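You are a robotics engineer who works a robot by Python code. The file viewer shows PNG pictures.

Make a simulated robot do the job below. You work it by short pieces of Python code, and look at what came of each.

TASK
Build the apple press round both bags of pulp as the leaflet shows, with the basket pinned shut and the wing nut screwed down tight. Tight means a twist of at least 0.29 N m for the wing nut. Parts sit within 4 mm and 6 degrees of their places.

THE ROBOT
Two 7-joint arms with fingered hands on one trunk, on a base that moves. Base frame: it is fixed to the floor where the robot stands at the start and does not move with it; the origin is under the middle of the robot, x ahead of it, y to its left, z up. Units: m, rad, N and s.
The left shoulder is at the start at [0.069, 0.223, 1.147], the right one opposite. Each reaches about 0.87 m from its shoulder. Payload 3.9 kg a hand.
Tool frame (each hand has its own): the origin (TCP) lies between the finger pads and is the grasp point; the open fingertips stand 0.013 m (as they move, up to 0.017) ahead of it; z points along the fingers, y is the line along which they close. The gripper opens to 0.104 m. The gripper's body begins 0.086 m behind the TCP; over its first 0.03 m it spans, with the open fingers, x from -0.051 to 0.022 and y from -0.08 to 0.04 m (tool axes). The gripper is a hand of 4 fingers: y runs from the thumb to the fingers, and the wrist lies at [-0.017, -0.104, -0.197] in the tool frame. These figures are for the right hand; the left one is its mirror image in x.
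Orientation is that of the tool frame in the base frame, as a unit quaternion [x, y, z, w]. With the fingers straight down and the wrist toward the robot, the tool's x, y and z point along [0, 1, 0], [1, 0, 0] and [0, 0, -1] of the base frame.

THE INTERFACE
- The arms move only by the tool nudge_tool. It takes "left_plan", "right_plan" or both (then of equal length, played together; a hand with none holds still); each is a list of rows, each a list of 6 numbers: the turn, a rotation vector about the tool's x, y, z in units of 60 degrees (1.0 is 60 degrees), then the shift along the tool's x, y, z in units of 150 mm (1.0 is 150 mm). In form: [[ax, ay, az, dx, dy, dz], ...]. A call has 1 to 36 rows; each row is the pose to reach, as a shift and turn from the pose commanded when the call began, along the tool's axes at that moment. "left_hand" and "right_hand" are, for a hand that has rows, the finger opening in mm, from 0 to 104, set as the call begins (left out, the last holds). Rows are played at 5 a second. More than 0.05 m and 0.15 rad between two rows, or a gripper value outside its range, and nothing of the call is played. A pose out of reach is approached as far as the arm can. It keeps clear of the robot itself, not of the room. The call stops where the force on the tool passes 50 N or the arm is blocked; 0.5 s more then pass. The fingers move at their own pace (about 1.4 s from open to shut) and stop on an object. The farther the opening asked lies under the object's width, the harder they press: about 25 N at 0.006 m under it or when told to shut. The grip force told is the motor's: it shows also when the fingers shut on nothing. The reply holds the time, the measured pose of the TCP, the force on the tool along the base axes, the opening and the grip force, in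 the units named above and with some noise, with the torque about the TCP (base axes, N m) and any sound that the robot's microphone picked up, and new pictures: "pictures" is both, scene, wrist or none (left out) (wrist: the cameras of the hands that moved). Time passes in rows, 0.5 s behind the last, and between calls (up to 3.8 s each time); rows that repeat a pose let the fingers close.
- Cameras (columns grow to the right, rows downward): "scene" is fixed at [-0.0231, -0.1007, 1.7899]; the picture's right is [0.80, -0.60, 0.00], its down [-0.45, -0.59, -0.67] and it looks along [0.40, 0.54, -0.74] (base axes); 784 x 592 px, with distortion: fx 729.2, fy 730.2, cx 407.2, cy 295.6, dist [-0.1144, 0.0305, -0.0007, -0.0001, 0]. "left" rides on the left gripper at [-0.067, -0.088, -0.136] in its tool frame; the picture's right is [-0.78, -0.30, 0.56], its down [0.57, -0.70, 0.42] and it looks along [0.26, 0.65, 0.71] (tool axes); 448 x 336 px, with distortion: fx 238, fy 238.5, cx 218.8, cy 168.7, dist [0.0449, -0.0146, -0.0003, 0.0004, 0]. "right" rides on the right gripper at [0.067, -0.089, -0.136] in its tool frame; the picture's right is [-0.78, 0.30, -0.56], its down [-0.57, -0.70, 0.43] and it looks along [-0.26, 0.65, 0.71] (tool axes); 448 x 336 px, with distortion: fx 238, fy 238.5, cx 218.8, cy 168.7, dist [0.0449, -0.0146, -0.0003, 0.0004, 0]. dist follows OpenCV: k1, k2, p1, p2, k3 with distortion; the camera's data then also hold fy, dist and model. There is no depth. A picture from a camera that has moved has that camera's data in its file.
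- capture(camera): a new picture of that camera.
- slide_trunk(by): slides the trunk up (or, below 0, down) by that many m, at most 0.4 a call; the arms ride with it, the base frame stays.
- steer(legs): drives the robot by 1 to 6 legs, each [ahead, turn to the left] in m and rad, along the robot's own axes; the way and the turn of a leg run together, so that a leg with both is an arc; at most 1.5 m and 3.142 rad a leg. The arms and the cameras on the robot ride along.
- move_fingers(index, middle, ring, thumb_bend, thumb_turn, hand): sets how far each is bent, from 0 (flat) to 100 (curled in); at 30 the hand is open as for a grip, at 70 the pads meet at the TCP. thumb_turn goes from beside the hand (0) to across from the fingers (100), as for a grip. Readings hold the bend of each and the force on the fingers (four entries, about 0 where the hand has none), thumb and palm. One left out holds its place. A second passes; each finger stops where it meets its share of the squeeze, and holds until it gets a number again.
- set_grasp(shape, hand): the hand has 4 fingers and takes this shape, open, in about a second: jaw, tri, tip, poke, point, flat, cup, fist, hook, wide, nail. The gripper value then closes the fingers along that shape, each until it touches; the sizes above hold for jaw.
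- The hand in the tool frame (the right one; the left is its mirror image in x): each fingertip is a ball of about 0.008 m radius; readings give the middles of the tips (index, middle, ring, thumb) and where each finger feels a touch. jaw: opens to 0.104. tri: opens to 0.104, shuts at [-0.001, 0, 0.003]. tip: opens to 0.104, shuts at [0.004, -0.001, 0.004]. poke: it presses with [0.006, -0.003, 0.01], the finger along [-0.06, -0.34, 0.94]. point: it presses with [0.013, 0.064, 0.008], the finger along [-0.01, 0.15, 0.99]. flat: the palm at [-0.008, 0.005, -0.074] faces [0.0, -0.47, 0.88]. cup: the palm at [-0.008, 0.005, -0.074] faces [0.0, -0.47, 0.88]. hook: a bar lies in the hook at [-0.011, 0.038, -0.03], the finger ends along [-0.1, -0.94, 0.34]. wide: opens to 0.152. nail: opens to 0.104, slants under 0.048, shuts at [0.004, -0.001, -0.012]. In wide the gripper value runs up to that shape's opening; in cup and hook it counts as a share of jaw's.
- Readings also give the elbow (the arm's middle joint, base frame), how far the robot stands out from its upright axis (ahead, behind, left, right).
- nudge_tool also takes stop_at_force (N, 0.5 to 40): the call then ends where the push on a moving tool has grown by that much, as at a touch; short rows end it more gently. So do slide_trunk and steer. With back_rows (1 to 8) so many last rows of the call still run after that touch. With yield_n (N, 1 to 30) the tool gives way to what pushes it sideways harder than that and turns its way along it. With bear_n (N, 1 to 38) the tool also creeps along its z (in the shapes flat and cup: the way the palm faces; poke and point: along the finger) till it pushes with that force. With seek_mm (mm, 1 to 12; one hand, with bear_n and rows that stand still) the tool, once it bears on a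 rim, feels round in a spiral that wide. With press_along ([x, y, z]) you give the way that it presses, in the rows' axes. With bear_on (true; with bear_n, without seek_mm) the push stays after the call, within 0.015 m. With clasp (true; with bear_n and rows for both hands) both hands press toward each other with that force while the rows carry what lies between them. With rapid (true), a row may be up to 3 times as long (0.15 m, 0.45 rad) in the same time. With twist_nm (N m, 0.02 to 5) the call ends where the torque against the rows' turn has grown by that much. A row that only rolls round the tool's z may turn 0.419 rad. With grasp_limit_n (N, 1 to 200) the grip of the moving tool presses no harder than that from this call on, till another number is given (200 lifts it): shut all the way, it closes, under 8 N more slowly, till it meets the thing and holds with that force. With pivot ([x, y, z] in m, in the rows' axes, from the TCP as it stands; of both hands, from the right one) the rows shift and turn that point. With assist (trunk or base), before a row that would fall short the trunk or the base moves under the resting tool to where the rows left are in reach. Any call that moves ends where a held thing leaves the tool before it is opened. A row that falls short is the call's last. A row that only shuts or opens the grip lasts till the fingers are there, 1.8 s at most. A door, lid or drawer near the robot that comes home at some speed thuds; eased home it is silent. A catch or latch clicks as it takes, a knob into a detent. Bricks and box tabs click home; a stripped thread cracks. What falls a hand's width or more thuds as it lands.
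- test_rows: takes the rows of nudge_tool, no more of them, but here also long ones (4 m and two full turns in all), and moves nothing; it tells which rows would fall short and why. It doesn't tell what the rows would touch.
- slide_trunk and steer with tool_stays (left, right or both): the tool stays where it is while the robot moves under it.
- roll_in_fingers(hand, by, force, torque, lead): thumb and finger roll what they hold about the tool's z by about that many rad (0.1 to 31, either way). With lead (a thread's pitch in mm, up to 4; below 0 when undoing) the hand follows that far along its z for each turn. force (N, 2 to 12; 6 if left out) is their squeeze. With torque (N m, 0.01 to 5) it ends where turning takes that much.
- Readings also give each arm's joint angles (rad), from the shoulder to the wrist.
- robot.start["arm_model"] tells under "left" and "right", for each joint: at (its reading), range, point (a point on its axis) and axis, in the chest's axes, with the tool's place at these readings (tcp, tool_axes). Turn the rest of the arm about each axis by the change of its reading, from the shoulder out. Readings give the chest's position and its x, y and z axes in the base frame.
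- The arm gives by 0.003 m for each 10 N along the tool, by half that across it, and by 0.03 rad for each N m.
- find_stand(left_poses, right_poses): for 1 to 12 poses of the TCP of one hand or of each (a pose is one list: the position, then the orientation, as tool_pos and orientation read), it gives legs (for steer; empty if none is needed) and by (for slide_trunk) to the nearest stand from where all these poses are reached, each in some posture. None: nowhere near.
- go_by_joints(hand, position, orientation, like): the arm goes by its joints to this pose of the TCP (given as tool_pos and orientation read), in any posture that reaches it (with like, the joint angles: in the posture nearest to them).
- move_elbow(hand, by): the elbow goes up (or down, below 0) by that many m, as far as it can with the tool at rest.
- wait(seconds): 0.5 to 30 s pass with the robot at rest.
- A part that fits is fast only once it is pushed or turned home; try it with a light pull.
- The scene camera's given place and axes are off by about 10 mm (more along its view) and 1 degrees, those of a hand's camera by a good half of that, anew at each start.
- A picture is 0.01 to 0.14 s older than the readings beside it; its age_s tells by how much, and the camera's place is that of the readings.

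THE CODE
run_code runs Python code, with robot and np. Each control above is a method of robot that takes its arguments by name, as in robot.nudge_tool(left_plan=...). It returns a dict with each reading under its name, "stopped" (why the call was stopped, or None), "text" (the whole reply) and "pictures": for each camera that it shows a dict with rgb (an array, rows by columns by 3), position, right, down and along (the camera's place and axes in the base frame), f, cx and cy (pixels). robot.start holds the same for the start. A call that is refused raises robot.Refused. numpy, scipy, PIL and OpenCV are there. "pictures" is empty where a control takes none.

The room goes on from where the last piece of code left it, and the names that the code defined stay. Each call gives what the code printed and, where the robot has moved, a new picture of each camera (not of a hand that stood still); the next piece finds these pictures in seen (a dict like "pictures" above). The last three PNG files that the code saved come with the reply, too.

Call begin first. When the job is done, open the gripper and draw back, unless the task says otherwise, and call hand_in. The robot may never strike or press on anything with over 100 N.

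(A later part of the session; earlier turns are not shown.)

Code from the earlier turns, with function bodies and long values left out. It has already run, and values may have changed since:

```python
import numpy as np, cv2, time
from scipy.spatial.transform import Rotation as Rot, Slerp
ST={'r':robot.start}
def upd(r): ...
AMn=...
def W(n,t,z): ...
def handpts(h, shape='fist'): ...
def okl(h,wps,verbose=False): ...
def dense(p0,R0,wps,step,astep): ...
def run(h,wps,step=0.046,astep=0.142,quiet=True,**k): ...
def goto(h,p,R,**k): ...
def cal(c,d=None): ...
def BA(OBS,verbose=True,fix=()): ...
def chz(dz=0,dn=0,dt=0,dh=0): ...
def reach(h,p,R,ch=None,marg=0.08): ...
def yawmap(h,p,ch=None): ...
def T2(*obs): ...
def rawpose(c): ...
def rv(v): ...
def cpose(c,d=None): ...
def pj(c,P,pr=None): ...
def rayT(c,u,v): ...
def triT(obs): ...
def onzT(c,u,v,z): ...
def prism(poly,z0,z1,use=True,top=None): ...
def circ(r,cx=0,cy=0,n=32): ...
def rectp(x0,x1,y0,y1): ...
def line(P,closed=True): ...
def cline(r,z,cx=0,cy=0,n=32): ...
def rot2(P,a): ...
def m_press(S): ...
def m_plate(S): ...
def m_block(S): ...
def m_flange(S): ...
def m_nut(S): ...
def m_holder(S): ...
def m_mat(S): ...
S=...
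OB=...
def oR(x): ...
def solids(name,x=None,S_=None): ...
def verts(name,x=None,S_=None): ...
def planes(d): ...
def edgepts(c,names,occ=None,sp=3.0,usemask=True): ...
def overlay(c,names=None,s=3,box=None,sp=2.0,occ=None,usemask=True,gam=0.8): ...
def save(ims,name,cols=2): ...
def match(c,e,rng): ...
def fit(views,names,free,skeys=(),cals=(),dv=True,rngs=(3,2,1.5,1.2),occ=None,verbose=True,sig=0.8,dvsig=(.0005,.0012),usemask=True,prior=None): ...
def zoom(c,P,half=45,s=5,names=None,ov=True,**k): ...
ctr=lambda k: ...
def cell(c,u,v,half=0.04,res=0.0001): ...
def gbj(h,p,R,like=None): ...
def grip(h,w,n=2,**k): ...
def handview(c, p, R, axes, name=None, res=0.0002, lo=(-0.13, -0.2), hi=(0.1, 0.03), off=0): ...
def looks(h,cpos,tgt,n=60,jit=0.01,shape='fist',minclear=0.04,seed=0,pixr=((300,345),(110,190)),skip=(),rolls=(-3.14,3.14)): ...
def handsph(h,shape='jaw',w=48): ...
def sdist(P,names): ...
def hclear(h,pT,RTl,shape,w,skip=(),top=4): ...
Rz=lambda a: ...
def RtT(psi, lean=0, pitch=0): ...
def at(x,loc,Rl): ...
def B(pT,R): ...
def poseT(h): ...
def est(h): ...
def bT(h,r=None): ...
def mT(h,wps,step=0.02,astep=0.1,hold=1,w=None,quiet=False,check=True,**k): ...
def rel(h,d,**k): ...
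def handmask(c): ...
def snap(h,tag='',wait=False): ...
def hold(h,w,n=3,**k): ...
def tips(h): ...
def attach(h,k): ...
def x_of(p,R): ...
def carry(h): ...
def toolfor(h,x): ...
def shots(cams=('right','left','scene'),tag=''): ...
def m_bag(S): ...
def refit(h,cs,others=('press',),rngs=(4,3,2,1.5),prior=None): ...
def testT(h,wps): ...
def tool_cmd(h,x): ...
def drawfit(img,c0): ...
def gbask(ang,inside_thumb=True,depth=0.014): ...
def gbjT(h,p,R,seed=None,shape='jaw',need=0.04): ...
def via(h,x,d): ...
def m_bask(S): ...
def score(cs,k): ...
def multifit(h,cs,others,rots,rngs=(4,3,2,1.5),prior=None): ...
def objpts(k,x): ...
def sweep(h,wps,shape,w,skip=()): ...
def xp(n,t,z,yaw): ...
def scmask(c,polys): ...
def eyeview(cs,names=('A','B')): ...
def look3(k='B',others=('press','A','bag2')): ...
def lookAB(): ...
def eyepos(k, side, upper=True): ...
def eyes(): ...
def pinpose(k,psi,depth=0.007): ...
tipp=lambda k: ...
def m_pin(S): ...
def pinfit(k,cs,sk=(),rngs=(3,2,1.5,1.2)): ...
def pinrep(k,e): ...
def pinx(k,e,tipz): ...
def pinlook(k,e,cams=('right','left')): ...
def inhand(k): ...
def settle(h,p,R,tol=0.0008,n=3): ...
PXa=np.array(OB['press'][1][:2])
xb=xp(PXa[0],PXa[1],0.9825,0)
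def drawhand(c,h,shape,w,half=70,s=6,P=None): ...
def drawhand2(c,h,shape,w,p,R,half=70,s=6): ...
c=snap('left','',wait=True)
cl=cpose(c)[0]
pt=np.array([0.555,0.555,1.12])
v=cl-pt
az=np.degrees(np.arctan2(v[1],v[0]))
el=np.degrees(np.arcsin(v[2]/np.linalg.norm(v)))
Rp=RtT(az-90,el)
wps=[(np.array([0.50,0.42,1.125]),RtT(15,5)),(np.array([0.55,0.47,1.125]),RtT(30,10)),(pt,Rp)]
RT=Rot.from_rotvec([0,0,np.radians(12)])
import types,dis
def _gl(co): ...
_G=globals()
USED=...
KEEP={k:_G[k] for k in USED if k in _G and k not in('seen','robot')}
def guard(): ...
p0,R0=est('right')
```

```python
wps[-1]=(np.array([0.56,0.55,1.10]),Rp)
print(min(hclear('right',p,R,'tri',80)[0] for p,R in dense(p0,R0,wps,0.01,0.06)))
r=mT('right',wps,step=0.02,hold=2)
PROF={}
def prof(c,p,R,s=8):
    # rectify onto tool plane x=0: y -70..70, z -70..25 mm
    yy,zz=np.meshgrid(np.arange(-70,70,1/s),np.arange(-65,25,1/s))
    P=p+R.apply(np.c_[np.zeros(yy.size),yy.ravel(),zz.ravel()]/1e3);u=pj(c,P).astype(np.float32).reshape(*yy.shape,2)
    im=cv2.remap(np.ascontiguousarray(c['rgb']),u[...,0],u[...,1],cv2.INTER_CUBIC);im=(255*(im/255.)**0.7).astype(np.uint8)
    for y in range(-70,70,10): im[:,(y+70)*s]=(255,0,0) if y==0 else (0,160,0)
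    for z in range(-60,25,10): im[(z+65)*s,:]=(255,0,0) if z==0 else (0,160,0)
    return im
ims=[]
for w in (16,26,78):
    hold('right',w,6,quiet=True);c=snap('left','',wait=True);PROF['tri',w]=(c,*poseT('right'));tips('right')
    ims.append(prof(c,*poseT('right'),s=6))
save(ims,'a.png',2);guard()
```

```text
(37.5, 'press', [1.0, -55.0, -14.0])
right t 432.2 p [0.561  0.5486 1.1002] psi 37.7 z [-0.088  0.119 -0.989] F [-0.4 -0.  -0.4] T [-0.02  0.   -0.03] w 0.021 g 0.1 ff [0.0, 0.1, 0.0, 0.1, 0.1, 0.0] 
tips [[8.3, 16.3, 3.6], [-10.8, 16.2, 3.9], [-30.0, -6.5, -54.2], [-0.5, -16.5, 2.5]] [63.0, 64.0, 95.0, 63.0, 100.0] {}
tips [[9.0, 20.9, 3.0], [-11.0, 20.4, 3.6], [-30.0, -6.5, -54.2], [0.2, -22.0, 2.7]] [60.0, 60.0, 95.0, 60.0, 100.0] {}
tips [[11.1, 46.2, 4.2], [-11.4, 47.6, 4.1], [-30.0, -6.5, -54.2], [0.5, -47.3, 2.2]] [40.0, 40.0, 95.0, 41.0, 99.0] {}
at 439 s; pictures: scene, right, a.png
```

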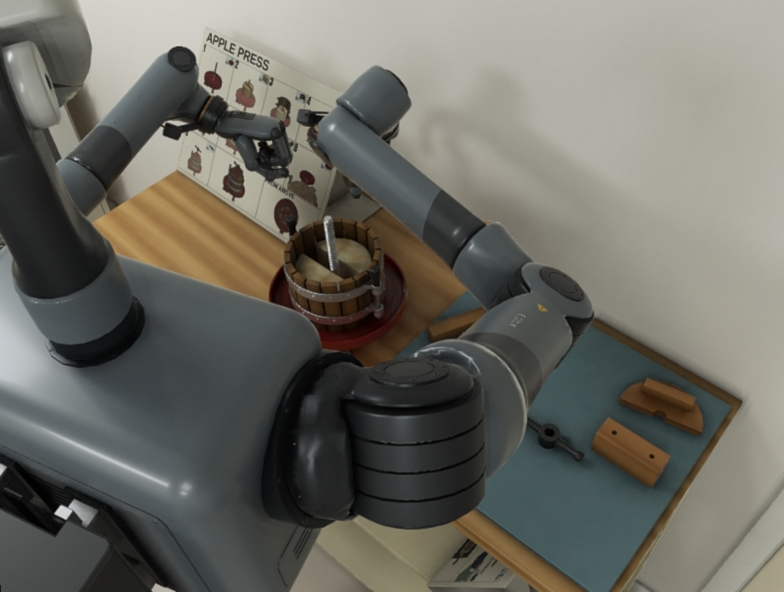

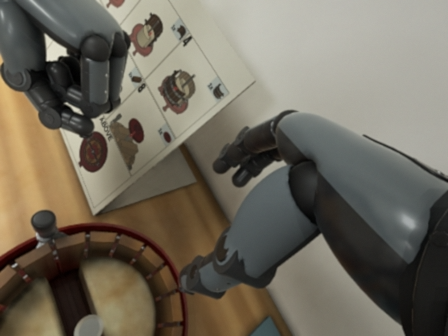

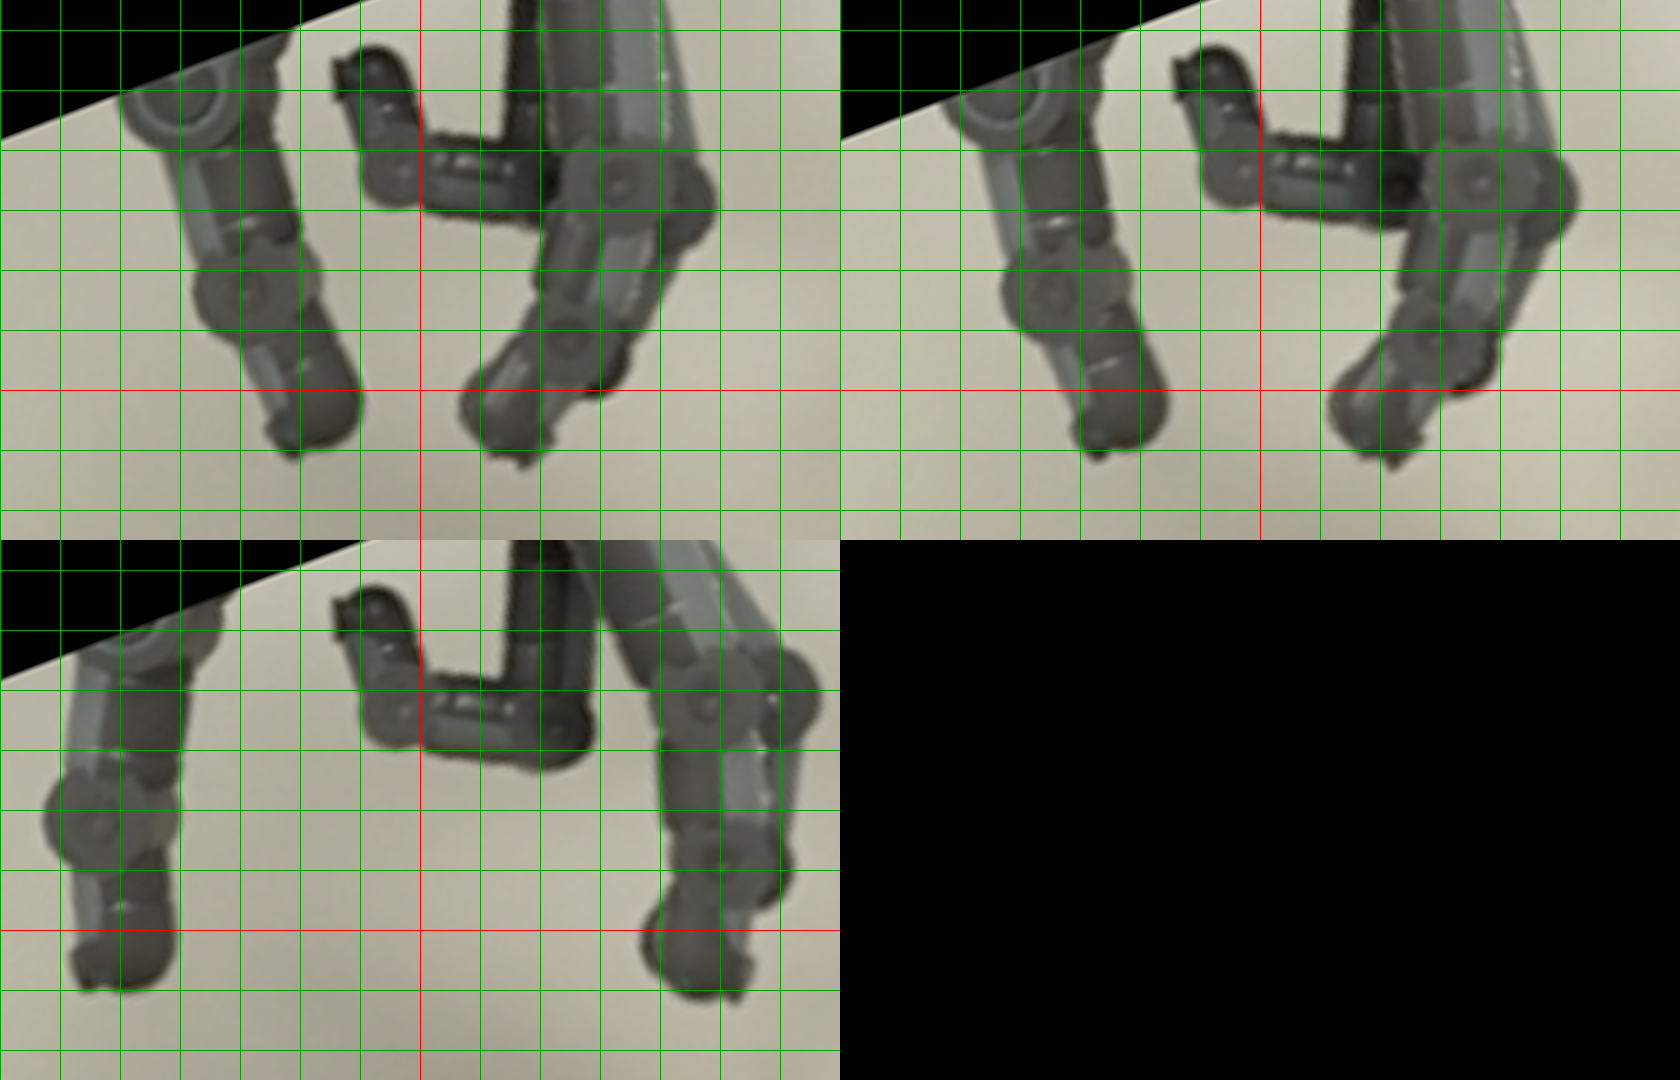

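```python
upd(robot.set_grasp(shape='tip',hand='right'))
ims=[]
for w in (76,16):
    hold('right',w,7,quiet=True);c=snap('left','',wait=True);PROF['tip',w]=(c,*poseT('right'));tips('right')
    ims.append(prof(c,*poseT('right'),s=6))
p0,R0=est('right');R2=Rp*Rot.from_rotvec([0,0,-np.pi/2])
wps=[(np.array([0.56,0.55,1.095]),R2)]
print(min(hclear('right',p,R,'tri',80)[0] for p,R in dense(p0,R0,wps,0.01,0.06)),R2.as_matrix().round(2))
testT('right',wps)
save(ims,'a.png',2);guard()
```

```text
tips [[10.9, 45.3, 3.9], [-11.2, -3.1, -45.4], [-30.0, -6.5, -54.2], [0.4, -46.7, 2.9]] [41.0, 93.0, 95.0, 42.0, 99.0] {}
tips [[8.1, 15.0, 4.2], [-11.2, -3.1, -45.4], [-30.0, -6.5, -54.2], [0.5, -17.8, 3.7]] [64.0, 93.0, 95.0, 63.0, 100.0] {}
(35.4, 'wall', [-17.0, -104.0, -197.0]) [[-0.79 -0.61 -0.09]
 [-0.61  0.78  0.12]
 [ 0.    0.15 -0.99]]
12 every row is in reach
at 446 s; pictures: scene, right, a.png
```

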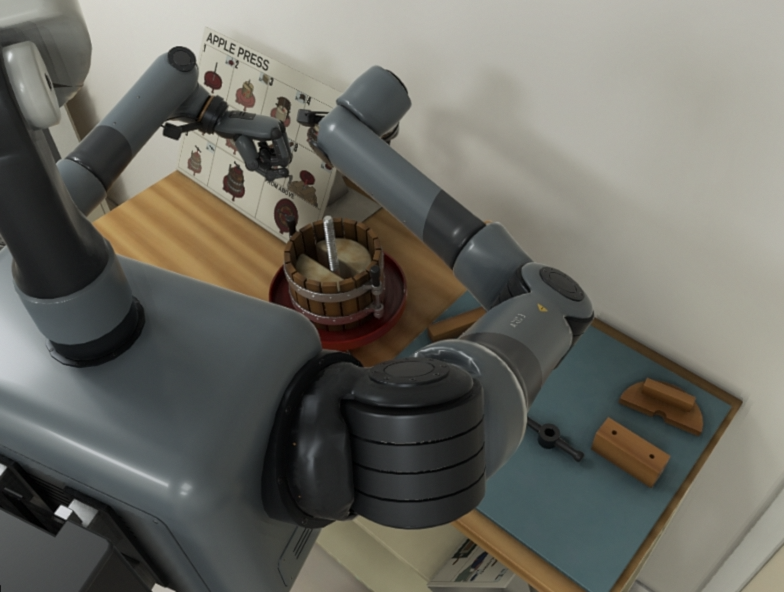

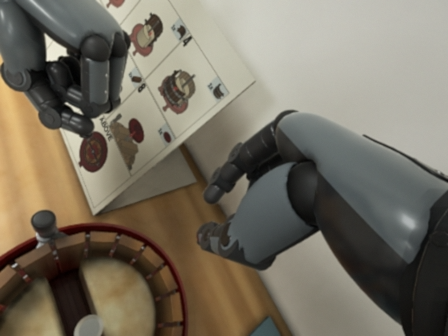

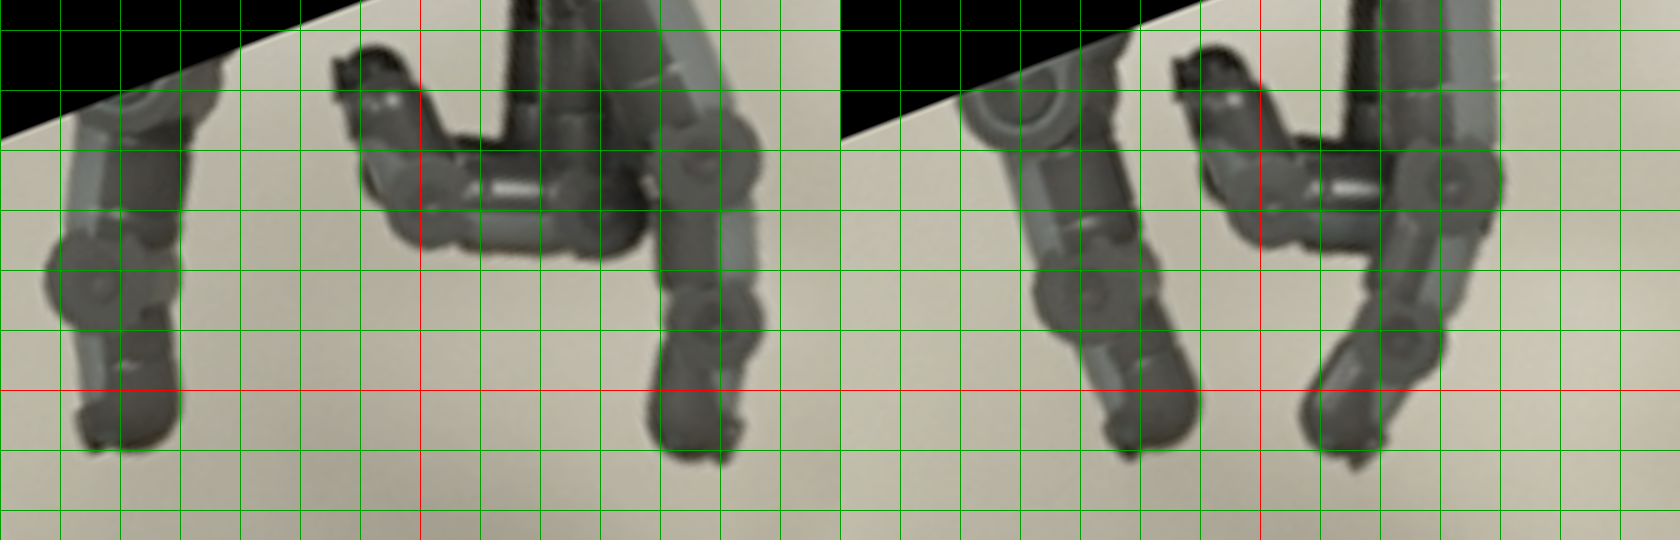

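```python
pt=np.array([0.525,0.565,1.10]);v=cl-pt;az=np.degrees(np.arctan2(v[1],v[0]));el=np.degrees(np.arcsin(v[2]/np.linalg.norm(v)))
R2=RtT(az,el)*Rot.from_rotvec([0,0,0]);R2=RtT(az-90,el)*Rot.from_rotvec([0,0,-np.pi/2])
wps=[(np.array([0.54,0.56,1.125]),RtT(az-45,0)),(pt,R2)]
print(min(hclear('right',p,R,'tri',20)[0] for p,R in dense(p0,R0,wps,0.01,0.06)))
r=mT('right',wps,step=0.02,hold=2)
c=snap('left','',wait=True);PROF['tipy',16]=(c,*poseT('right'))
p,R=poseT('right')
ims=[prof(c,p+R.apply([0,yy,0]),R*Rot.from_rotvec([0,0,np.pi/2]),s=6) for yy in (0.028,-0.028)]
save(ims,'a.png',2)
```

```text
(51.5, 'press', [8.0, 18.0, 4.0])
right t 450.4 p [0.524  0.566  1.1018] psi 123.6 z [-0.142  0.203 -0.969] F [ 0.4 -0.2 -0.5] T [ 0.04  0.01 -0.01] w 0.017 g 0.1 ff [0.1, 0.1, 0.1, 0.0, 0.0, 0.0]
at 451 s; pictures: scene, right, a.png
```

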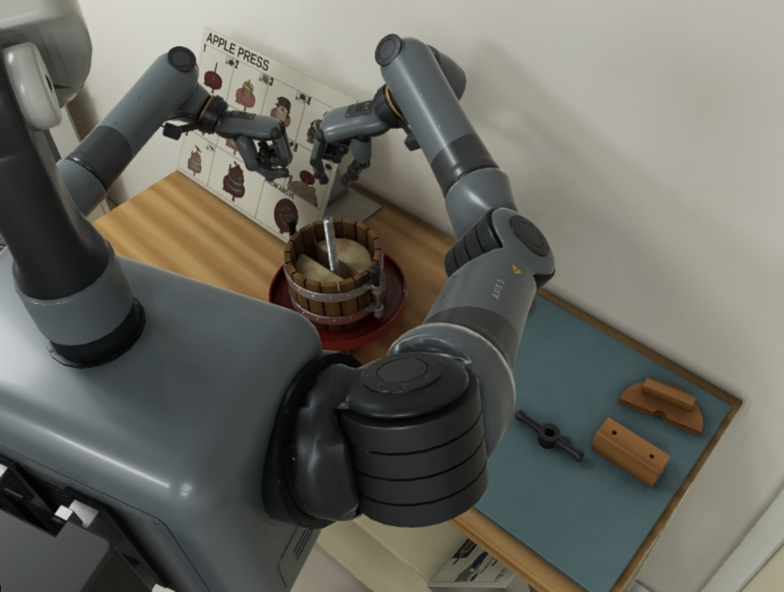

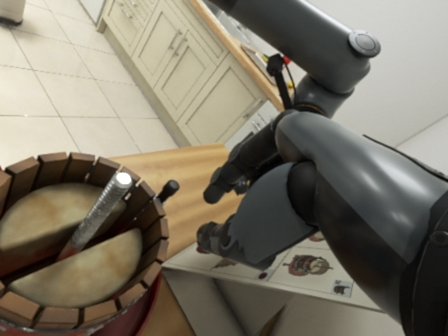

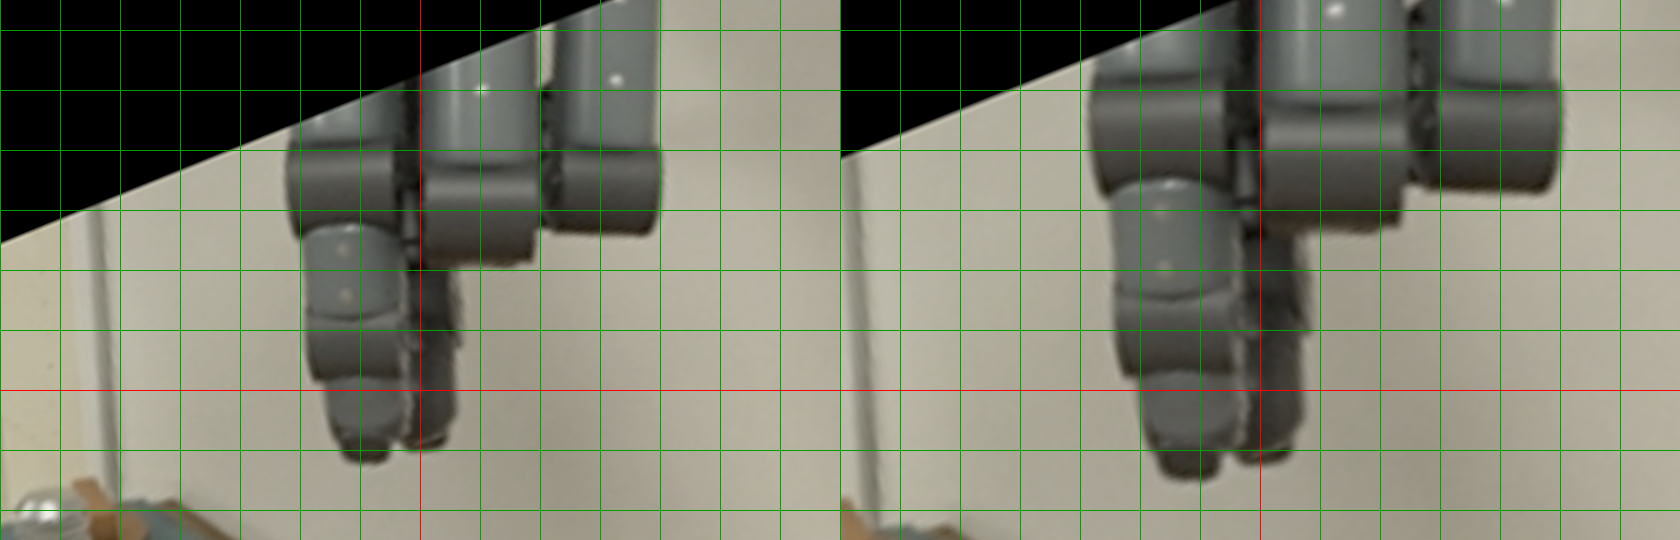

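```python
handsph_old=handsph
def handsph(h,shape='jaw',w=48):
    f=(w-16)/62.;L=[]
    def chain(P,n=3):
        P=np.array(P,float)
        for a,b in zip(P[:-1],P[1:]): L.extend(a+(b-a)*t for t in np.arange(n)/n)
        L.append(P[-1])
    def mix(a,b): return np.array(a,float)*(1-f)+np.array(b,float)*f
    chain(mix([[0,-16.5,2.5,8],[1,-27.5,-16,9],[3,-32,-32,9.5],[5,-38,-49,11],[9,-31,-72,16],[11,-27,-92,14]],[[.5,-47.3,2.2,8],[1,-52,-18,9],[3,-49,-34,9.5],[5,-45.5,-52,11],[9,-36,-72,16],[11,-27,-92,14]]),4)
    L.append(mix([0,-20.5,8.5,4],[0,-53,7,4]))
    chain(mix([[8.3,16.3,3.6,7.8],[11,26,-8,8],[13,34.5,-34.5,9],[13,32,-78,10]],[[11,46.2,4.2,7.8],[13,52,-10.5,8],[14,49.5,-37.5,9],[13,32,-78,10]]),5);L.append(mix([8.3,19.5,9.5,3.7],[11,53,8.5,3.7]))
    if shape in('tip','nail'): chain([[-11,-3,-45,8],[-11,3,-31,8],[-10.5,32,-30,9],[-10.5,32,-78,10]],5)
    else: chain(mix([[-10.8,16.2,3.9,7.8],[-10.7,29.5,-5.5,8],[-10.5,42,-31,9],[-10.5,32,-78,10]],[[-11.4,47.6,4.1,7.8],[-11,56.5,-10,8],[-10.5,59.5,-38,9],[-10.5,32,-78,10]]),5);L.append(mix([-10.8,19.5,9.5,3.7],[-11.4,53.5,8.5,3.7]))
    if shape in('tip','nail','tri'): chain([[-30,-6.5,-54,8],[-30.5,-3,-40,8],[-31.5,24,-36,9],[-32,28,-78,10]],5)
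    else: chain(mix([[-30.5,16.2,0,7.8],[-31,27,-10,8],[-31.5,37,-35,9],[-32,28,-78,10]],[[-34,47.6,0,7.8],[-34,54,-14,8],[-33,54,-41,9],[-32,28,-78,10]]),5);L.append(mix([-30.5,19.5,6,3.7],[-34,53.5,5,3.7]))
    for x in(4,-14,-32): chain([[x,17,-84,14],[x*.9,-15,-100,16],[x*.7-4,-45,-114,19]])
    chain([[-17,-58,-135,31],[-17,-80,-165,35],[-17,-104,-197,45]]);chain([[15,-75,-130,8],[55,-90,-140,8],[68,-93,-143,15]])
    L=np.array(L)/1e3
    if h=='left':L[:,0]*=-1
    return L
KEEP['handsph']=handsph
def fastclear(h,p,R,shape,w):
    L=handsph(h,shape,w);P=p+R.apply(L[:,:3]);r_=L[:,3]
    def ring(c,r0,r1,top):
        rr=np.linalg.norm(P[:,:2]-c,axis=1);e=np.c_[np.maximum(r0-rr,rr-r1),P[:,2]-top];return np.linalg.norm(np.maximum(e,0),axis=1)+np.minimum(e.max(1),0)-r_
    bc=(OB['A'][1][:2]+OB['B'][1][:2])/2
    d={'sp':ring(PXa,-1,0.007,1.079),'wall':ring(bc,0.0664,0.0755,1.015),'pin1':ring(OB['pin1'][1][:2],-1,0.0075,1.032),'pin2':ring(OB['pin2'][1][:2],-1,0.0075,1.032)}
    k=min(d,key=lambda k:d[k].min());return round(float(d[k].min())*1e3,1),k,(L[d[k].argmin(),:3]*1e3).round().tolist()
res=[]
for shape in('tri','tip'):
 for psi in (0,180):
  for lean in (-30,-20,-10,0,10,20,30):
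    for pitch in (-20,-10,0,10,20):
      for dy in np.arange(-0.028,0.029,0.004):
        sg=1 if psi==0 else -1
        if shape=='tri' and max(abs(dy+sg*0.009),abs(dy-sg*0.011))>0.034: continue
        if shape=='tip' and max(abs(dy+sg*0.009),abs(dy))>0.034: continue
        p,R=at(xb,[S['cX'],dy,S['cH']-0.003],RtT(psi,lean,pitch))
        c_=min(fastclear('right',p,R,shape,w) for w in (14,22))
        res.append((c_[0],shape,psi,lean,pitch,round(dy,3),c_[1],c_[2]))
res.sort(reverse=True)
for sh in('tri','tip'):
  for psi in(0,180):
    for x in [x for x in res if x[1]==sh and x[2]==psi][:6]:print(x)
print('lengthwise')
for psi in (90,-90):
   for gx in (0.024,0.027,0.030):
    for lean in (-20,-10,0,10,20):
        p,R=at(xb,[gx+(0.005 if psi==90 else -0.005),0,S['cH']-0.003],RtT(psi,lean,0))
        print(psi,gx,lean,[fastclear('right',p,R,'tip',w) for w in (73,81)])
```

```text
(0.0, 'tri', 0, 0, -20, np.float64(0.016), 'wall', [9.0, 23.0, 9.0])
(-0.2, 'tri', 0, 10, -20, np.float64(0.016), 'sp', [2.0, -28.0, -20.0])
(-1.0, 'tri', 0, 30, -20, np.float64(0.02), 'sp', [9.0, -31.0, -72.0])
(-1.5, 'tri', 0, 10, -20, np.float64(-0.016), 'wall', [-11.0, 24.0, -0.0])
(-1.6, 'tri', 0, 20, -20, np.float64(0.02), 'wall', [9.0, 23.0, 9.0])
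(-1.6, 'tri', 0, -10, -10, np.float64(0.012), 'wall', [10.0, 25.0, -3.0])
(-2.3, 'tri', 180, 20, 0, np.float64(0.02), 'sp', [11.0, 29.0, -8.0])
(-2.4, 'tri', 180, 30, 0, np.float64(0.02), 'wall', [1.0, -25.0, -7.0])
(-2.8, 'tri', 180, -30, 0, np.float64(-0.02), 'sp', [-32.0, 24.0, -36.0])
(-2.9, 'tri', 180, 30, 10, np.float64(0.02), 'sp', [11.0, 29.0, -8.0])
(-3.5, 'tri', 180, -30, 10, np.float64(-0.024), 'sp', [-32.0, 24.0, -36.0])
(-3.6, 'tri', 180, -30, 0, np.float64(-0.024), 'wall', [1.0, -25.0, -7.0])
(4.3, 'tip', 0, 30, -10, np.float64(-0.02), 'wall', [10.0, 23.0, -1.0])
(4.2, 'tip', 0, 20, -20, np.float64(-0.02), 'sp', [1.0, -27.0, -12.0])
(4.0, 'tip', 0, 30, -20, np.float64(-0.02), 'sp', [1.0, -25.0, -7.0])
(4.0, 'tip', 0, 20, -10, np.float64(-0.02), 'wall', [10.0, 23.0, -1.0])
(3.9, 'tip', 0, 10, -20, np.float64(-0.02), 'sp', [1.0, -27.0, -12.0])
(3.7, 'tip', 0, 30, -20, np.float64(-0.024), 'wall', [9.0, 23.0, 9.0])
(-1.0, 'tip', 180, 20, 10, np.float64(0.024), 'wall', [0.0, -22.0, -2.0])
(-1.3, 'tip', 180, 10, 10, np.float64(0.024), 'sp', [11.0, 29.0, -8.0])
(-1.6, 'tip', 180, 30, 10, np.float64(0.024), 'wall', [0.0, -22.0, -2.0])
(-1.9, 'tip', 180, 0, 10, np.float64(0.028), 'wall', [0.0, -24.0, 8.0])
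(-2.0, 'tip', 180, 20, 20, np.float64(0.024), 'sp', [11.0, 29.0, -8.0])
(-2.0, 'tip', 180, 10, 10, np.float64(0.028), 'wall', [0.0, -22.0, -2.0])
lengthwise
90 0.024 -20 [(1.6, 'sp', [4.0, 17.0, -84.0]), (-0.2, 'wall', [0.0, -55.0, 7.0])]
90 0.024 -10 [(4.0, 'wall', [0.0, -50.0, 7.0]), (0.4, 'wall', [0.0, -55.0, 7.0])]
90 0.024 0 [(4.3, 'wall', [1.0, -46.0, -3.0]), (1.0, 'wall', [0.0, -55.0, 7.0])]
90 0.024 10 [(3.8, 'wall', [1.0, -47.0, -8.0]), (0.9, 'wall', [1.0, -50.0, -3.0])]
90 0.024 20 [(3.0, 'wall', [1.0, -47.0, -8.0]), (0.7, 'wall', [1.0, -51.0, -8.0])]
90 0.027 -20 [(1.4, 'sp', [4.0, 17.0, -84.0]), (-1.8, 'wall', [0.0, -55.0, 7.0])]
90 0.027 -10 [(2.3, 'wall', [0.0, -50.0, 7.0]), (-1.2, 'wall', [0.0, -55.0, 7.0])]
90 0.027 0 [(2.6, 'wall', [1.0, -46.0, -3.0]), (-0.5, 'wall', [0.0, -55.0, 7.0])]
90 0.027 10 [(2.3, 'wall', [1.0, -47.0, -8.0]), (-0.7, 'wall', [1.0, -50.0, -3.0])]
90 0.027 20 [(1.5, 'wall', [1.0, -47.0, -8.0]), (-1.0, 'wall', [1.0, -50.0, -3.0])]
90 0.03 -20 [(-0.2, 'wall', [0.0, -50.0, 7.0]), (-3.5, 'wall', [0.0, -55.0, 7.0])]
90 0.03 -10 [(0.6, 'wall', [0.0, -50.0, 7.0]), (-2.8, 'wall', [0.0, -55.0, 7.0])]
90 0.03 0 [(0.9, 'wall', [1.0, -46.0, -3.0]), (-2.1, 'wall', [0.0, -55.0, 7.0])]
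90 0.03 10 [(0.6, 'wall', [1.0, -46.0, -3.0]), (-2.4, 'wall', [1.0, -50.0, -3.0])]
90 0.03 20 [(0.1, 'wall', [1.0, -47.0, -8.0]), (-2.7, 'wall', [1.0, -50.0, -3.0])]
-90 0.024 -20 [(-10.9, 'sp', [-31.0, 2.0, -39.0]), (-10.9, 'sp', [-31.0, 2.0, -39.0])]
-90 0.024 -10 [(-10.2, 'sp', [-31.0, 2.0, -39.0]), (-10.2, 'sp', [-31.0, 2.0, -39.0])]
-90 0.024 0 [(-7.0, 'sp', [-11.0, -1.0, -39.0]), (-7.0, 'sp', [-11.0, -1.0, -39.0])]
-90 0.024 10 [(-13.5, 'sp', [-11.0, -1.0, -39.0]), (-13.5, 'sp', [-11.0, -1.0, -39.0])]
-90 0.024 20 [(-11.6, 'sp', [-11.0, 2.0, -34.0]), (-11.6, 'sp', [-11.0, 2.0, -34.0])]
-90 0.027 -20 [(-8.2, 'sp', [-31.0, 2.0, -39.0]), (-8.2, 'sp', [-31.0, 2.0, -39.0])]
-90 0.027 -10 [(-12.4, 'sp', [-31.0, 2.0, -39.0]), (-12.4, 'sp', [-31.0, 2.0, -39.0])]
-90 0.027 0 [(-6.2, 'sp', [-31.0, 2.0, -39.0]), (-6.2, 'sp', [-31.0, 2.0, -39.0])]
-90 0.027 10 [(-10.8, 'sp', [-11.0, -2.0, -42.0]), (-10.8, 'sp', [-11.0, -2.0, -42.0])]
-90 0.027 20 [(-14.0, 'sp', [-11.0, 1.0, -37.0]), (-14.0, 'sp', [-11.0, 1.0, -37.0])]
-90 0.03 -20 [(-5.3, 'sp', [-31.0, 2.0, -39.0]), (-6.5, 'wall', [13.0, 52.0, -8.0])]
-90 0.03 -10 [(-12.3, 'sp', [-31.0, 2.0, -39.0]), (-12.3, 'sp', [-31.0, 2.0, -39.0])]
-90 0.03 0 [(-9.0, 'sp', [-31.0, 2.0, -39.0]), (-9.0, 'sp', [-31.0, 2.0, -39.0])]
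-90 0.03 10 [(-8.0, 'sp', [-11.0, -3.0, -45.0]), (-8.0, 'sp', [-11.0, -3.0, -45.0])]
-90 0.03 20 [(-13.7, 'sp', [-11.0, -1.0, -39.0]), (-13.7, 'sp', [-11.0, -1.0, -39.0])]
at 451 s; pictures: none, as the robot has not moved
```

```python
def pinch(x,mid,nrm_deg,lean,w,shape='tip',skew=0,pit=0):
    # pinch line (thumb->finger) along azimuth nrm_deg in the object's frame, its middle at mid; lean about that line
    f=(w-16)/62.;th=np.array([0+.5*f,-16.5-30.8*f,2.7])/1e3
    fi=np.array([8.3+2.7*f,16.3+29.9*f,3.9])/1e3 if shape=='tip' else np.array([th[0]*1e3,16.3+30.5*f,3.9])/1e3
    d=(fi-th)/np.linalg.norm(fi-th);Ra=Rot.align_vectors([[0,1,0]],[d])[0]
    Rl=RtT(nrm_deg+skew,lean,pit)*Ra
    return at(x,np.array(mid)-Rl.apply((th+fi)/2),Rl)
for shape in('tip','tri'):
 for dep,drop in((0.005,0),(0.005,0.002),(0.005,0.004),(0.005,0.007)):
  res=[]
  for nd in (0,180):
   for lean in (-30,-20,-10,0,10,20,30,40):
    for skew in ((-5,0,5) if shape=='tip' else (0,)):
      for dy in np.arange(-0.028,0.029,0.002):
        p,R=pinch(xb+[0,0,drop,0,0,0],[S['cX'],dy,S['cH']-dep],nd,lean,16,shape,skew,-3)
        c_=min(fastclear('right',p,R,shape,w) for w in (14,22))
        res.append((c_[0],shape,drop,nd,lean,skew,round(float(dy),3),c_[1],c_[2]))
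  res.sort(reverse=True)
  for x in res[:4]:print(x)
  print()
print('lengthwise')
for drop in (0,0.003):
 for gx in (0.028,0.030,0.0317):
  for lean in (-10,0,10):
    p,R=pinch(xb+[0,0,drop,0,0,0],[gx,0,S['cH']-0.005],90,lean,75)
    print(drop,gx,lean,[fastclear('right',p,R,'tip',w) for w in (73,80)])
```

```text
(1.6, 'tip', 0, 0, 0, -5, 0.012, 'wall', [10.0, 25.0, -3.0])
(1.2, 'tip', 0, 0, 0, -5, 0.014, 'wall', [10.0, 25.0, -3.0])
(0.9, 'tip', 0, 0, 0, -5, 0.016, 'wall', [10.0, 25.0, -3.0])
(0.7, 'tip', 0, 0, 0, 0, 0.014, 'wall', [10.0, 25.0, -3.0])

(2.5, 'tip', 0.002, 0, 0, -5, 0.014, 'wall', [10.0, 23.0, -1.0])
(2.4, 'tip', 0.002, 0, 0, -5, 0.012, 'sp', [1.0, -24.0, -11.0])
(1.9, 'tip', 0.002, 0, 0, 0, 0.014, 'sp', [1.0, -27.0, -16.0])
(1.6, 'tip', 0.002, 0, 20, 5, -0.014, 'wall', [10.0, 25.0, -3.0])

(3.1, 'tip', 0.004, 0, 0, -5, 0.014, 'sp', [-30.0, -6.0, -54.0])
(2.6, 'tip', 0.004, 180, 20, -5, 0.012, 'wall', [1.0, -25.0, -7.0])
(2.6, 'tip', 0.004, 0, 0, 0, 0.016, 'wall', [10.0, 23.0, -1.0])
(2.5, 'tip', 0.004, 180, 30, -5, 0.01, 'wall', [1.0, -25.0, -7.0])

(4.0, 'tip', 0.007, 180, 30, -5, 0.012, 'wall', [0.0, -22.0, -2.0])
(4.0, 'tip', 0.007, 0, 20, 5, -0.016, 'sp', [1.0, -27.0, -12.0])
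(3.9, 'tip', 0.007, 180, 10, -5, 0.014, 'wall', [0.0, -22.0, -2.0])
(3.9, 'tip', 0.007, 0, 20, 5, -0.018, 'wall', [9.0, 21.0, 1.0])

(-1.4, 'tri', 0, 0, 0, 0, 0.014, 'wall', [10.0, 23.0, -1.0])
(-2.2, 'tri', 0, 0, 0, 0, 0.016, 'wall', [10.0, 23.0, -1.0])
(-2.4, 'tri', 0, 180, 40, 0, 0.012, 'sp', [10.0, 25.0, -3.0])
(-2.4, 'tri', 0, 0, -10, 0, 0.012, 'wall', [10.0, 25.0, -3.0])

(-1.0, 'tri', 0.002, 0, 0, 0, 0.016, 'wall', [10.0, 23.0, -1.0])
(-1.0, 'tri', 0.002, 0, 0, 0, 0.014, 'sp', [1.0, -30.0, -16.0])
(-1.1, 'tri', 0.002, 0, -10, 0, 0.012, 'wall', [10.0, 25.0, -3.0])
(-1.4, 'tri', 0.002, 180, 30, 0, 0.016, 'wall', [1.0, -25.0, -7.0])

(0.1, 'tri', 0.004, 0, 0, 0, 0.016, 'wall', [9.0, 21.0, 1.0])
(-0.2, 'tri', 0.004, 180, 30, 0, 0.018, 'wall', [1.0, -25.0, -7.0])
(-0.3, 'tri', 0.004, 180, 20, 0, 0.02, 'wall', [0.0, -22.0, -2.0])
(-0.5, 'tri', 0.004, 0, -10, 0, 0.012, 'sp', [1.0, -27.0, -12.0])

(1.4, 'tri', 0.007, 0, -10, 0, 0.014, 'wall', [9.0, 21.0, 1.0])
(1.3, 'tri', 0.007, 180, 40, 0, 0.018, 'wall', [0.0, -22.0, -2.0])
(1.1, 'tri', 0.007, 180, 30, 0, 0.02, 'wall', [0.0, -22.0, -2.0])
(1.0, 'tri', 0.007, 0, 0, 0, 0.016, 'sp', [1.0, -30.0, -16.0])

lengthwise
0 0.028 -10 [(2.3, 'wall', [11.0, 50.0, 9.0]), (-1.1, 'wall', [11.0, 54.0, 8.0])]
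0 0.028 0 [(2.7, 'wall', [11.0, 50.0, 9.0]), (-0.7, 'wall', [11.0, 54.0, 8.0])]
0 0.028 10 [(2.1, 'wall', [12.0, 47.0, -5.0]), (-0.4, 'wall', [12.0, 49.0, -2.0])]
0 0.03 -10 [(1.3, 'wall', [11.0, 50.0, 9.0]), (-2.0, 'wall', [11.0, 54.0, 8.0])]
0 0.03 0 [(1.7, 'wall', [11.0, 50.0, 9.0]), (-1.7, 'wall', [11.0, 54.0, 8.0])]
0 0.03 10 [(1.2, 'wall', [12.0, 47.0, -5.0]), (-1.4, 'wall', [12.0, 49.0, -2.0])]
0 0.0317 -10 [(0.3, 'wall', [11.0, 50.0, 9.0]), (-2.9, 'wall', [11.0, 54.0, 8.0])]
0 0.0317 0 [(0.8, 'wall', [11.0, 50.0, 9.0]), (-2.5, 'wall', [11.0, 54.0, 8.0])]
0 0.0317 10 [(0.3, 'wall', [12.0, 46.0, -2.0]), (-2.3, 'wall', [12.0, 49.0, -2.0])]
0.003 0.028 -10 [(2.3, 'wall', [11.0, 50.0, 9.0]), (-1.1, 'wall', [11.0, 54.0, 8.0])]
0.003 0.028 0 [(2.7, 'wall', [11.0, 50.0, 9.0]), (-0.7, 'wall', [11.0, 54.0, 8.0])]
0.003 0.028 10 [(3.1, 'wall', [11.0, 50.0, 9.0]), (-0.3, 'wall', [11.0, 54.0, 8.0])]
0.003 0.03 -10 [(1.3, 'wall', [11.0, 50.0, 9.0]), (-2.0, 'wall', [11.0, 54.0, 8.0])]
0.003 0.03 0 [(1.7, 'wall', [11.0, 50.0, 9.0]), (-1.7, 'wall', [11.0, 54.0, 8.0])]
0.003 0.03 10 [(2.1, 'wall', [11.0, 50.0, 9.0]), (-1.3, 'wall', [11.0, 54.0, 8.0])]
0.003 0.0317 -10 [(0.3, 'wall', [11.0, 50.0, 9.0]), (-2.9, 'wall', [11.0, 54.0, 8.0])]
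0.003 0.0317 0 [(0.8, 'wall', [11.0, 50.0, 9.0]), (-2.5, 'wall', [11.0, 54.0, 8.0])]
0.003 0.0317 10 [(1.2, 'wall', [11.0, 50.0, 9.0]), (-2.1, 'wall', [11.0, 54.0, 8.0])]
at 451 s; pictures: none, as the robot has not moved
```

```python
def plgrasp(x,dep=0.006): return pinch(x,[S['cX'],0.013,S['cH']-dep],0,0,16,'tip',-3,-2)
xf=xp(PXa[0],PXa[1],0.9825,180)
for nm,x in(('pl1',OB['pl1'][1]),('pl2',OB['pl2'][1]),('back',xb),('front',xf)):
    p,R=plgrasp(x);print(nm,p,np.degrees(np.arctan2(*R.as_matrix()[1::-1,1])).round(1),R.as_matrix()[:,2].round(3))
    if nm in('back','front'): print('  ',[fastclear('right',p,R,'tip',w) for w in(13,19,22)])
    else: print('  ',hclear('right',p,R,'tip',40,skip=(nm,)))
    for dz in (0,0.05,0.10,0.16)[:4 if nm[0]=='p' else 3]:
        print('  ',dz,reach('right',*B(p+[0,0,dz],R)))
print(AMn['right']['rg'].T, ST['r']['right_joint angles'])
```

```text
pl1 [0.4356 0.3236 0.9019] -107.4 [-0.008 -0.07  -0.998]
   [(-6.8, 'pin2', [-17.0, -73.0, -155.0]), (2.6, 'A', [-17.0, -73.0, -155.0]), (2.8, 'B', [-17.0, -73.0, -155.0]), (3.9, 'k2', [10.0, 31.0, -1.0])]
   0 [ 1.0684  0.3841 -1.485   1.4533  1.3996 -1.9236 -2.735 ]
   0.05 [ 1.2036  0.466  -1.5123  1.5863  1.5622 -1.9258 -2.6701]
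   0.1 [ 1.3427  0.534  -1.5318  1.6841  1.7152 -1.9225 -2.6314]
   0.16 [ 1.5153  0.6018 -1.5527  1.7614  1.8904 -1.9183 -2.6169]
pl2 [0.6425 0.023  0.9019] -6.0 [ 0.07   0.006 -0.998]
   [(16.7, 'mat', [0.0, -33.0, 8.0]), (44.6, 'wall', [13.0, 40.0, -36.0]), (46.0, 'hold', [5.0, -41.0, -50.0]), (108.2, 'nut', [-1.0, -45.0, -114.0])]
   0 [ 0.0099  0.9767 -0.4774  1.6989  0.2094 -0.8499  1.1708]
   0.05 [-0.0044  1.0692 -0.4166  1.8318  0.3069 -0.9392  1.1546]
   0.1 [-0.0123  1.1532 -0.3399  1.9404  0.4116 -1.0224  1.1359]
   0.16 [-0.0122  1.2389 -0.229   2.0388  0.5463 -1.1196  1.1063]
back [0.4954 0.5339 1.0133] -17.2 [ 0.07  -0.008 -0.998]
   [(2.4, 'sp', [1.0, -26.0, -16.0]), (1.2, 'wall', [11.0, 25.0, -6.0]), (0.4, 'wall', [10.0, 25.0, -3.0])]
   0 [ 0.9625 -0.0016 -1.1748  1.2576  0.1978 -1.8048  1.877 ]
   0.05 [ 1.0385  0.0325 -1.1383  1.3483  0.2673 -1.8995  1.8619]
   0.1 [ 1.3463  0.1987 -1.3176  1.4856  0.7074 -1.8879  2.068 ]
front [0.4348 0.5158 1.0133] 162.8 [-0.07   0.008 -0.998]
   [(2.4, 'sp', [1.0, -26.0, -16.0]), (2.5, 'sp', [1.0, -26.0, -11.0]), (2.2, 'wall', [11.0, 27.0, -6.0])]
   0 [ 1.1424  0.1234 -0.9135  0.9922  1.6854 -1.6346 -1.5391]
   0.05 [ 1.1769  0.17   -0.8623  1.0942  1.7193 -1.6904 -1.4432]
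   0.1 [ 1.2237  0.1975 -0.8042  1.1535  1.7562 -1.7483 -1.3617]
[[-1.1519 -0.4014 -2.5656  0.0349 -2.8623 -2.0071 -3.002 ]
 [ 2.9671  2.5656  2.5656  2.5133  2.8623  2.0071  3.002 ]] [1.194, 0.213, -0.723, 0.956, 1.716, -1.328, -1.107]
at 451 s; pictures: none, as the robot has not moved
```

```python
for nm,xx in(('front',xf),('back',xb)):
  res=[]
  for nd in (0,180):
   for lean in (-30,-20,-10,0,10,20,30,40):
    for skew in (-6,0,6):
      for dy in np.arange(-0.024,0.025,0.002):
        p,R=pinch(xx+[0,0,0.003,0,0,0],[S['cX'],dy,S['cH']-0.006],nd,lean,16,'tip',skew,-2)
        c_=min(fastclear('right',p,R,'tip',w) for w in (14,20))
        if c_[0]>0:
            p1,R1=pinch(OB['pl1'][1],[S['cX'],dy,S['cH']-0.006],nd,lean,16,'tip',skew,-2)
            res.append((c_[0],nm,nd,lean,skew,round(float(dy),3),c_[1],c_[2],hclear('right',p1,R1,'tip',30,skip=('pl1',),top=1)[0][:2]))
  res.sort(reverse=True)
  for x in res[:14]:print(x)
  print()
```

```text
(4.1, 'front', 180, 10, -6, 0.014, 'wall', [1.0, -24.0, -7.0], (5.3, 'k2'))
(4.0, 'front', 180, 20, -6, 0.012, 'wall', [1.0, -24.0, -7.0], (5.5, 'k2'))
(3.8, 'front', 180, 10, -6, 0.016, 'wall', [1.0, -24.0, -7.0], (5.3, 'k2'))
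(3.7, 'front', 180, 20, -6, 0.014, 'wall', [1.0, -24.0, -7.0], (5.5, 'k2'))
(3.7, 'front', 180, 0, -6, 0.018, 'wall', [1.0, -24.0, -7.0], (5.5, 'k2'))
(3.7, 'front', 0, 0, 0, 0.016, 'wall', [10.0, 24.0, -3.0], (-6.2, 'pin2'))
(3.6, 'front', 180, 30, -6, 0.012, 'wall', [1.0, -24.0, -7.0], (5.4, 'k2'))
(3.4, 'front', 180, 20, -6, 0.016, 'wall', [1.0, -24.0, -7.0], (5.5, 'k2'))
(3.4, 'front', 180, 10, -6, 0.018, 'wall', [1.0, -24.0, -7.0], (5.4, 'k2'))
(3.4, 'front', 0, 10, -6, 0.022, 'wall', [10.0, 24.0, -3.0], (-4.5, 'pin2'))
(3.3, 'front', 180, 30, -6, 0.01, 'sp', [9.0, 20.0, 1.0], (5.4, 'k2'))
(3.3, 'front', 180, 0, -6, 0.02, 'wall', [1.0, -24.0, -7.0], (5.6, 'k2'))
(3.2, 'front', 180, 30, -6, 0.014, 'wall', [1.0, -24.0, -7.0], (5.4, 'k2'))
(3.2, 'front', 180, 20, 0, 0.014, 'wall', [1.0, -24.0, -7.0], (5.5, 'k2'))

(2.9, 'back', 0, 0, -6, 0.012, 'sp', [1.0, -24.0, -11.0], (-8.3, 'pin2'))
(2.7, 'back', 0, 0, -6, 0.014, 'wall', [10.0, 24.0, -3.0], (-9.4, 'pin2'))
(2.5, 'back', 180, 20, -6, 0.01, 'wall', [1.0, -24.0, -7.0], (5.5, 'k2'))
(2.5, 'back', 180, 10, -6, 0.012, 'wall', [1.0, -24.0, -7.0], (5.2, 'k2'))
(2.2, 'back', 180, 20, -6, 0.012, 'wall', [1.0, -24.0, -7.0], (5.5, 'k2'))
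(2.2, 'back', 180, 10, -6, 0.014, 'wall', [1.0, -24.0, -7.0], (5.3, 'k2'))
(2.0, 'back', 180, 30, -6, 0.01, 'wall', [1.0, -24.0, -7.0], (5.4, 'k2'))
(2.0, 'back', 0, 0, 0, 0.014, 'sp', [1.0, -27.0, -16.0], (-6.2, 'pin2'))
(1.9, 'back', 180, 20, -6, 0.014, 'wall', [1.0, -24.0, -7.0], (5.5, 'k2'))
(1.9, 'back', 180, 10, -6, 0.016, 'wall', [1.0, -24.0, -7.0], (5.3, 'k2'))
(1.9, 'back', 0, 20, 6, -0.014, 'wall', [10.0, 24.0, -3.0], (5.2, 'k2'))
(1.9, 'back', 0, 10, -6, 0.02, 'wall', [10.0, 22.0, -1.0], (-2.6, 'pin2'))
(1.8, 'back', 180, 0, -6, 0.016, 'sp', [13.0, 33.0, -61.0], (5.4, 'k2'))
(1.8, 'back', 0, 0, 0, 0.016, 'wall', [10.0, 24.0, -3.0], (-6.2, 'pin2'))
at 451 s; pictures: none, as the robot has not moved
```

```python
def g_front(x): return pinch(x,[S['cX'],0.014,S['cH']-0.006],180,15,16,'tip',-5,-2)
def g_back(x): return pinch(x,[S['cX'],0.013,S['cH']-0.006],0,0,16,'tip',-5,-2)
for nm,(p,R) in(('pl1',g_front(OB['pl1'][1])),('front',g_front(xf))):
    print(nm,p,np.degrees(np.arctan2(*R.as_matrix()[1::-1,1])).round(1),R.as_matrix()[:,2].round(3))
    for dz in (0,0.05,0.10,0.16)[:4 if nm[0]=='p' else 3]: print('  ',dz,reach('right',*B(p+[0,0,dz],R)))
pg,Rg=g_front(OB['pl1'][1]);p0,R0=est('right')
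wps=[(np.array([0.52,0.52,1.135]),RtT(110,10)),(np.array([0.48,0.38,1.125]),RtT(85,10)),(pg+[0,0,0.16],Rg),(pg+[0,0,0.055],Rg)]
print(min(hclear('right',p,R,'tip',30)[0] for p,R in dense(p0,R0,wps,0.01,0.06)))
r=mT('right',wps,step=0.025,hold=2,w=30)
cs=shots(('right','scene'))
save([overlay(cs[0],names=['pl1','k1','k2','press','A','B'],s=3)],'a.png');guard()
```

```text
pl1 [0.4452 0.3206 0.9008] 70.0 [-0.246  0.093 -0.965]
   0 [ 0.2951  0.8398 -0.8195  1.941   1.0627 -0.8383 -0.0342]
   0.05 [ 0.2947  0.8775 -0.7364  2.0588  1.0814 -0.9383  0.0293]
   0.1 [ 0.3106  0.9059 -0.651   2.1561  1.1228 -1.0371  0.0891]
   0.16 [ 0.3529  0.928  -0.5457  2.2444  1.1977 -1.1546  0.1594]
front [0.4318 0.5063 1.0122] -19.8 [ 0.092  0.247 -0.965]
   0 [ 0.6798  0.1301 -1.1819  1.6795 -0.0272 -1.8225  2.0472]
   0.05 [ 0.7037  0.0933 -1.0998  1.7436 -0.0352 -1.9271  1.9641]
   0.1 [ 1.1833  0.3523 -1.3131  1.916   0.5745 -1.9245  2.3751]
(35.1, 'press', [9.0, 23.0, 4.0])
right t 455.2 p [0.4467 0.3199 0.9552] psi 70.2 z [-0.247  0.095 -0.964] F [ 0.7 -0.8 -0.2] T [ 0.04 -0.02  0.01] w 0.0311 g 0.1 ff [0.1, 0.0, 0.1, 0.1, 0.1, 0.1]
at 456 s; pictures: scene, right, a.png
```

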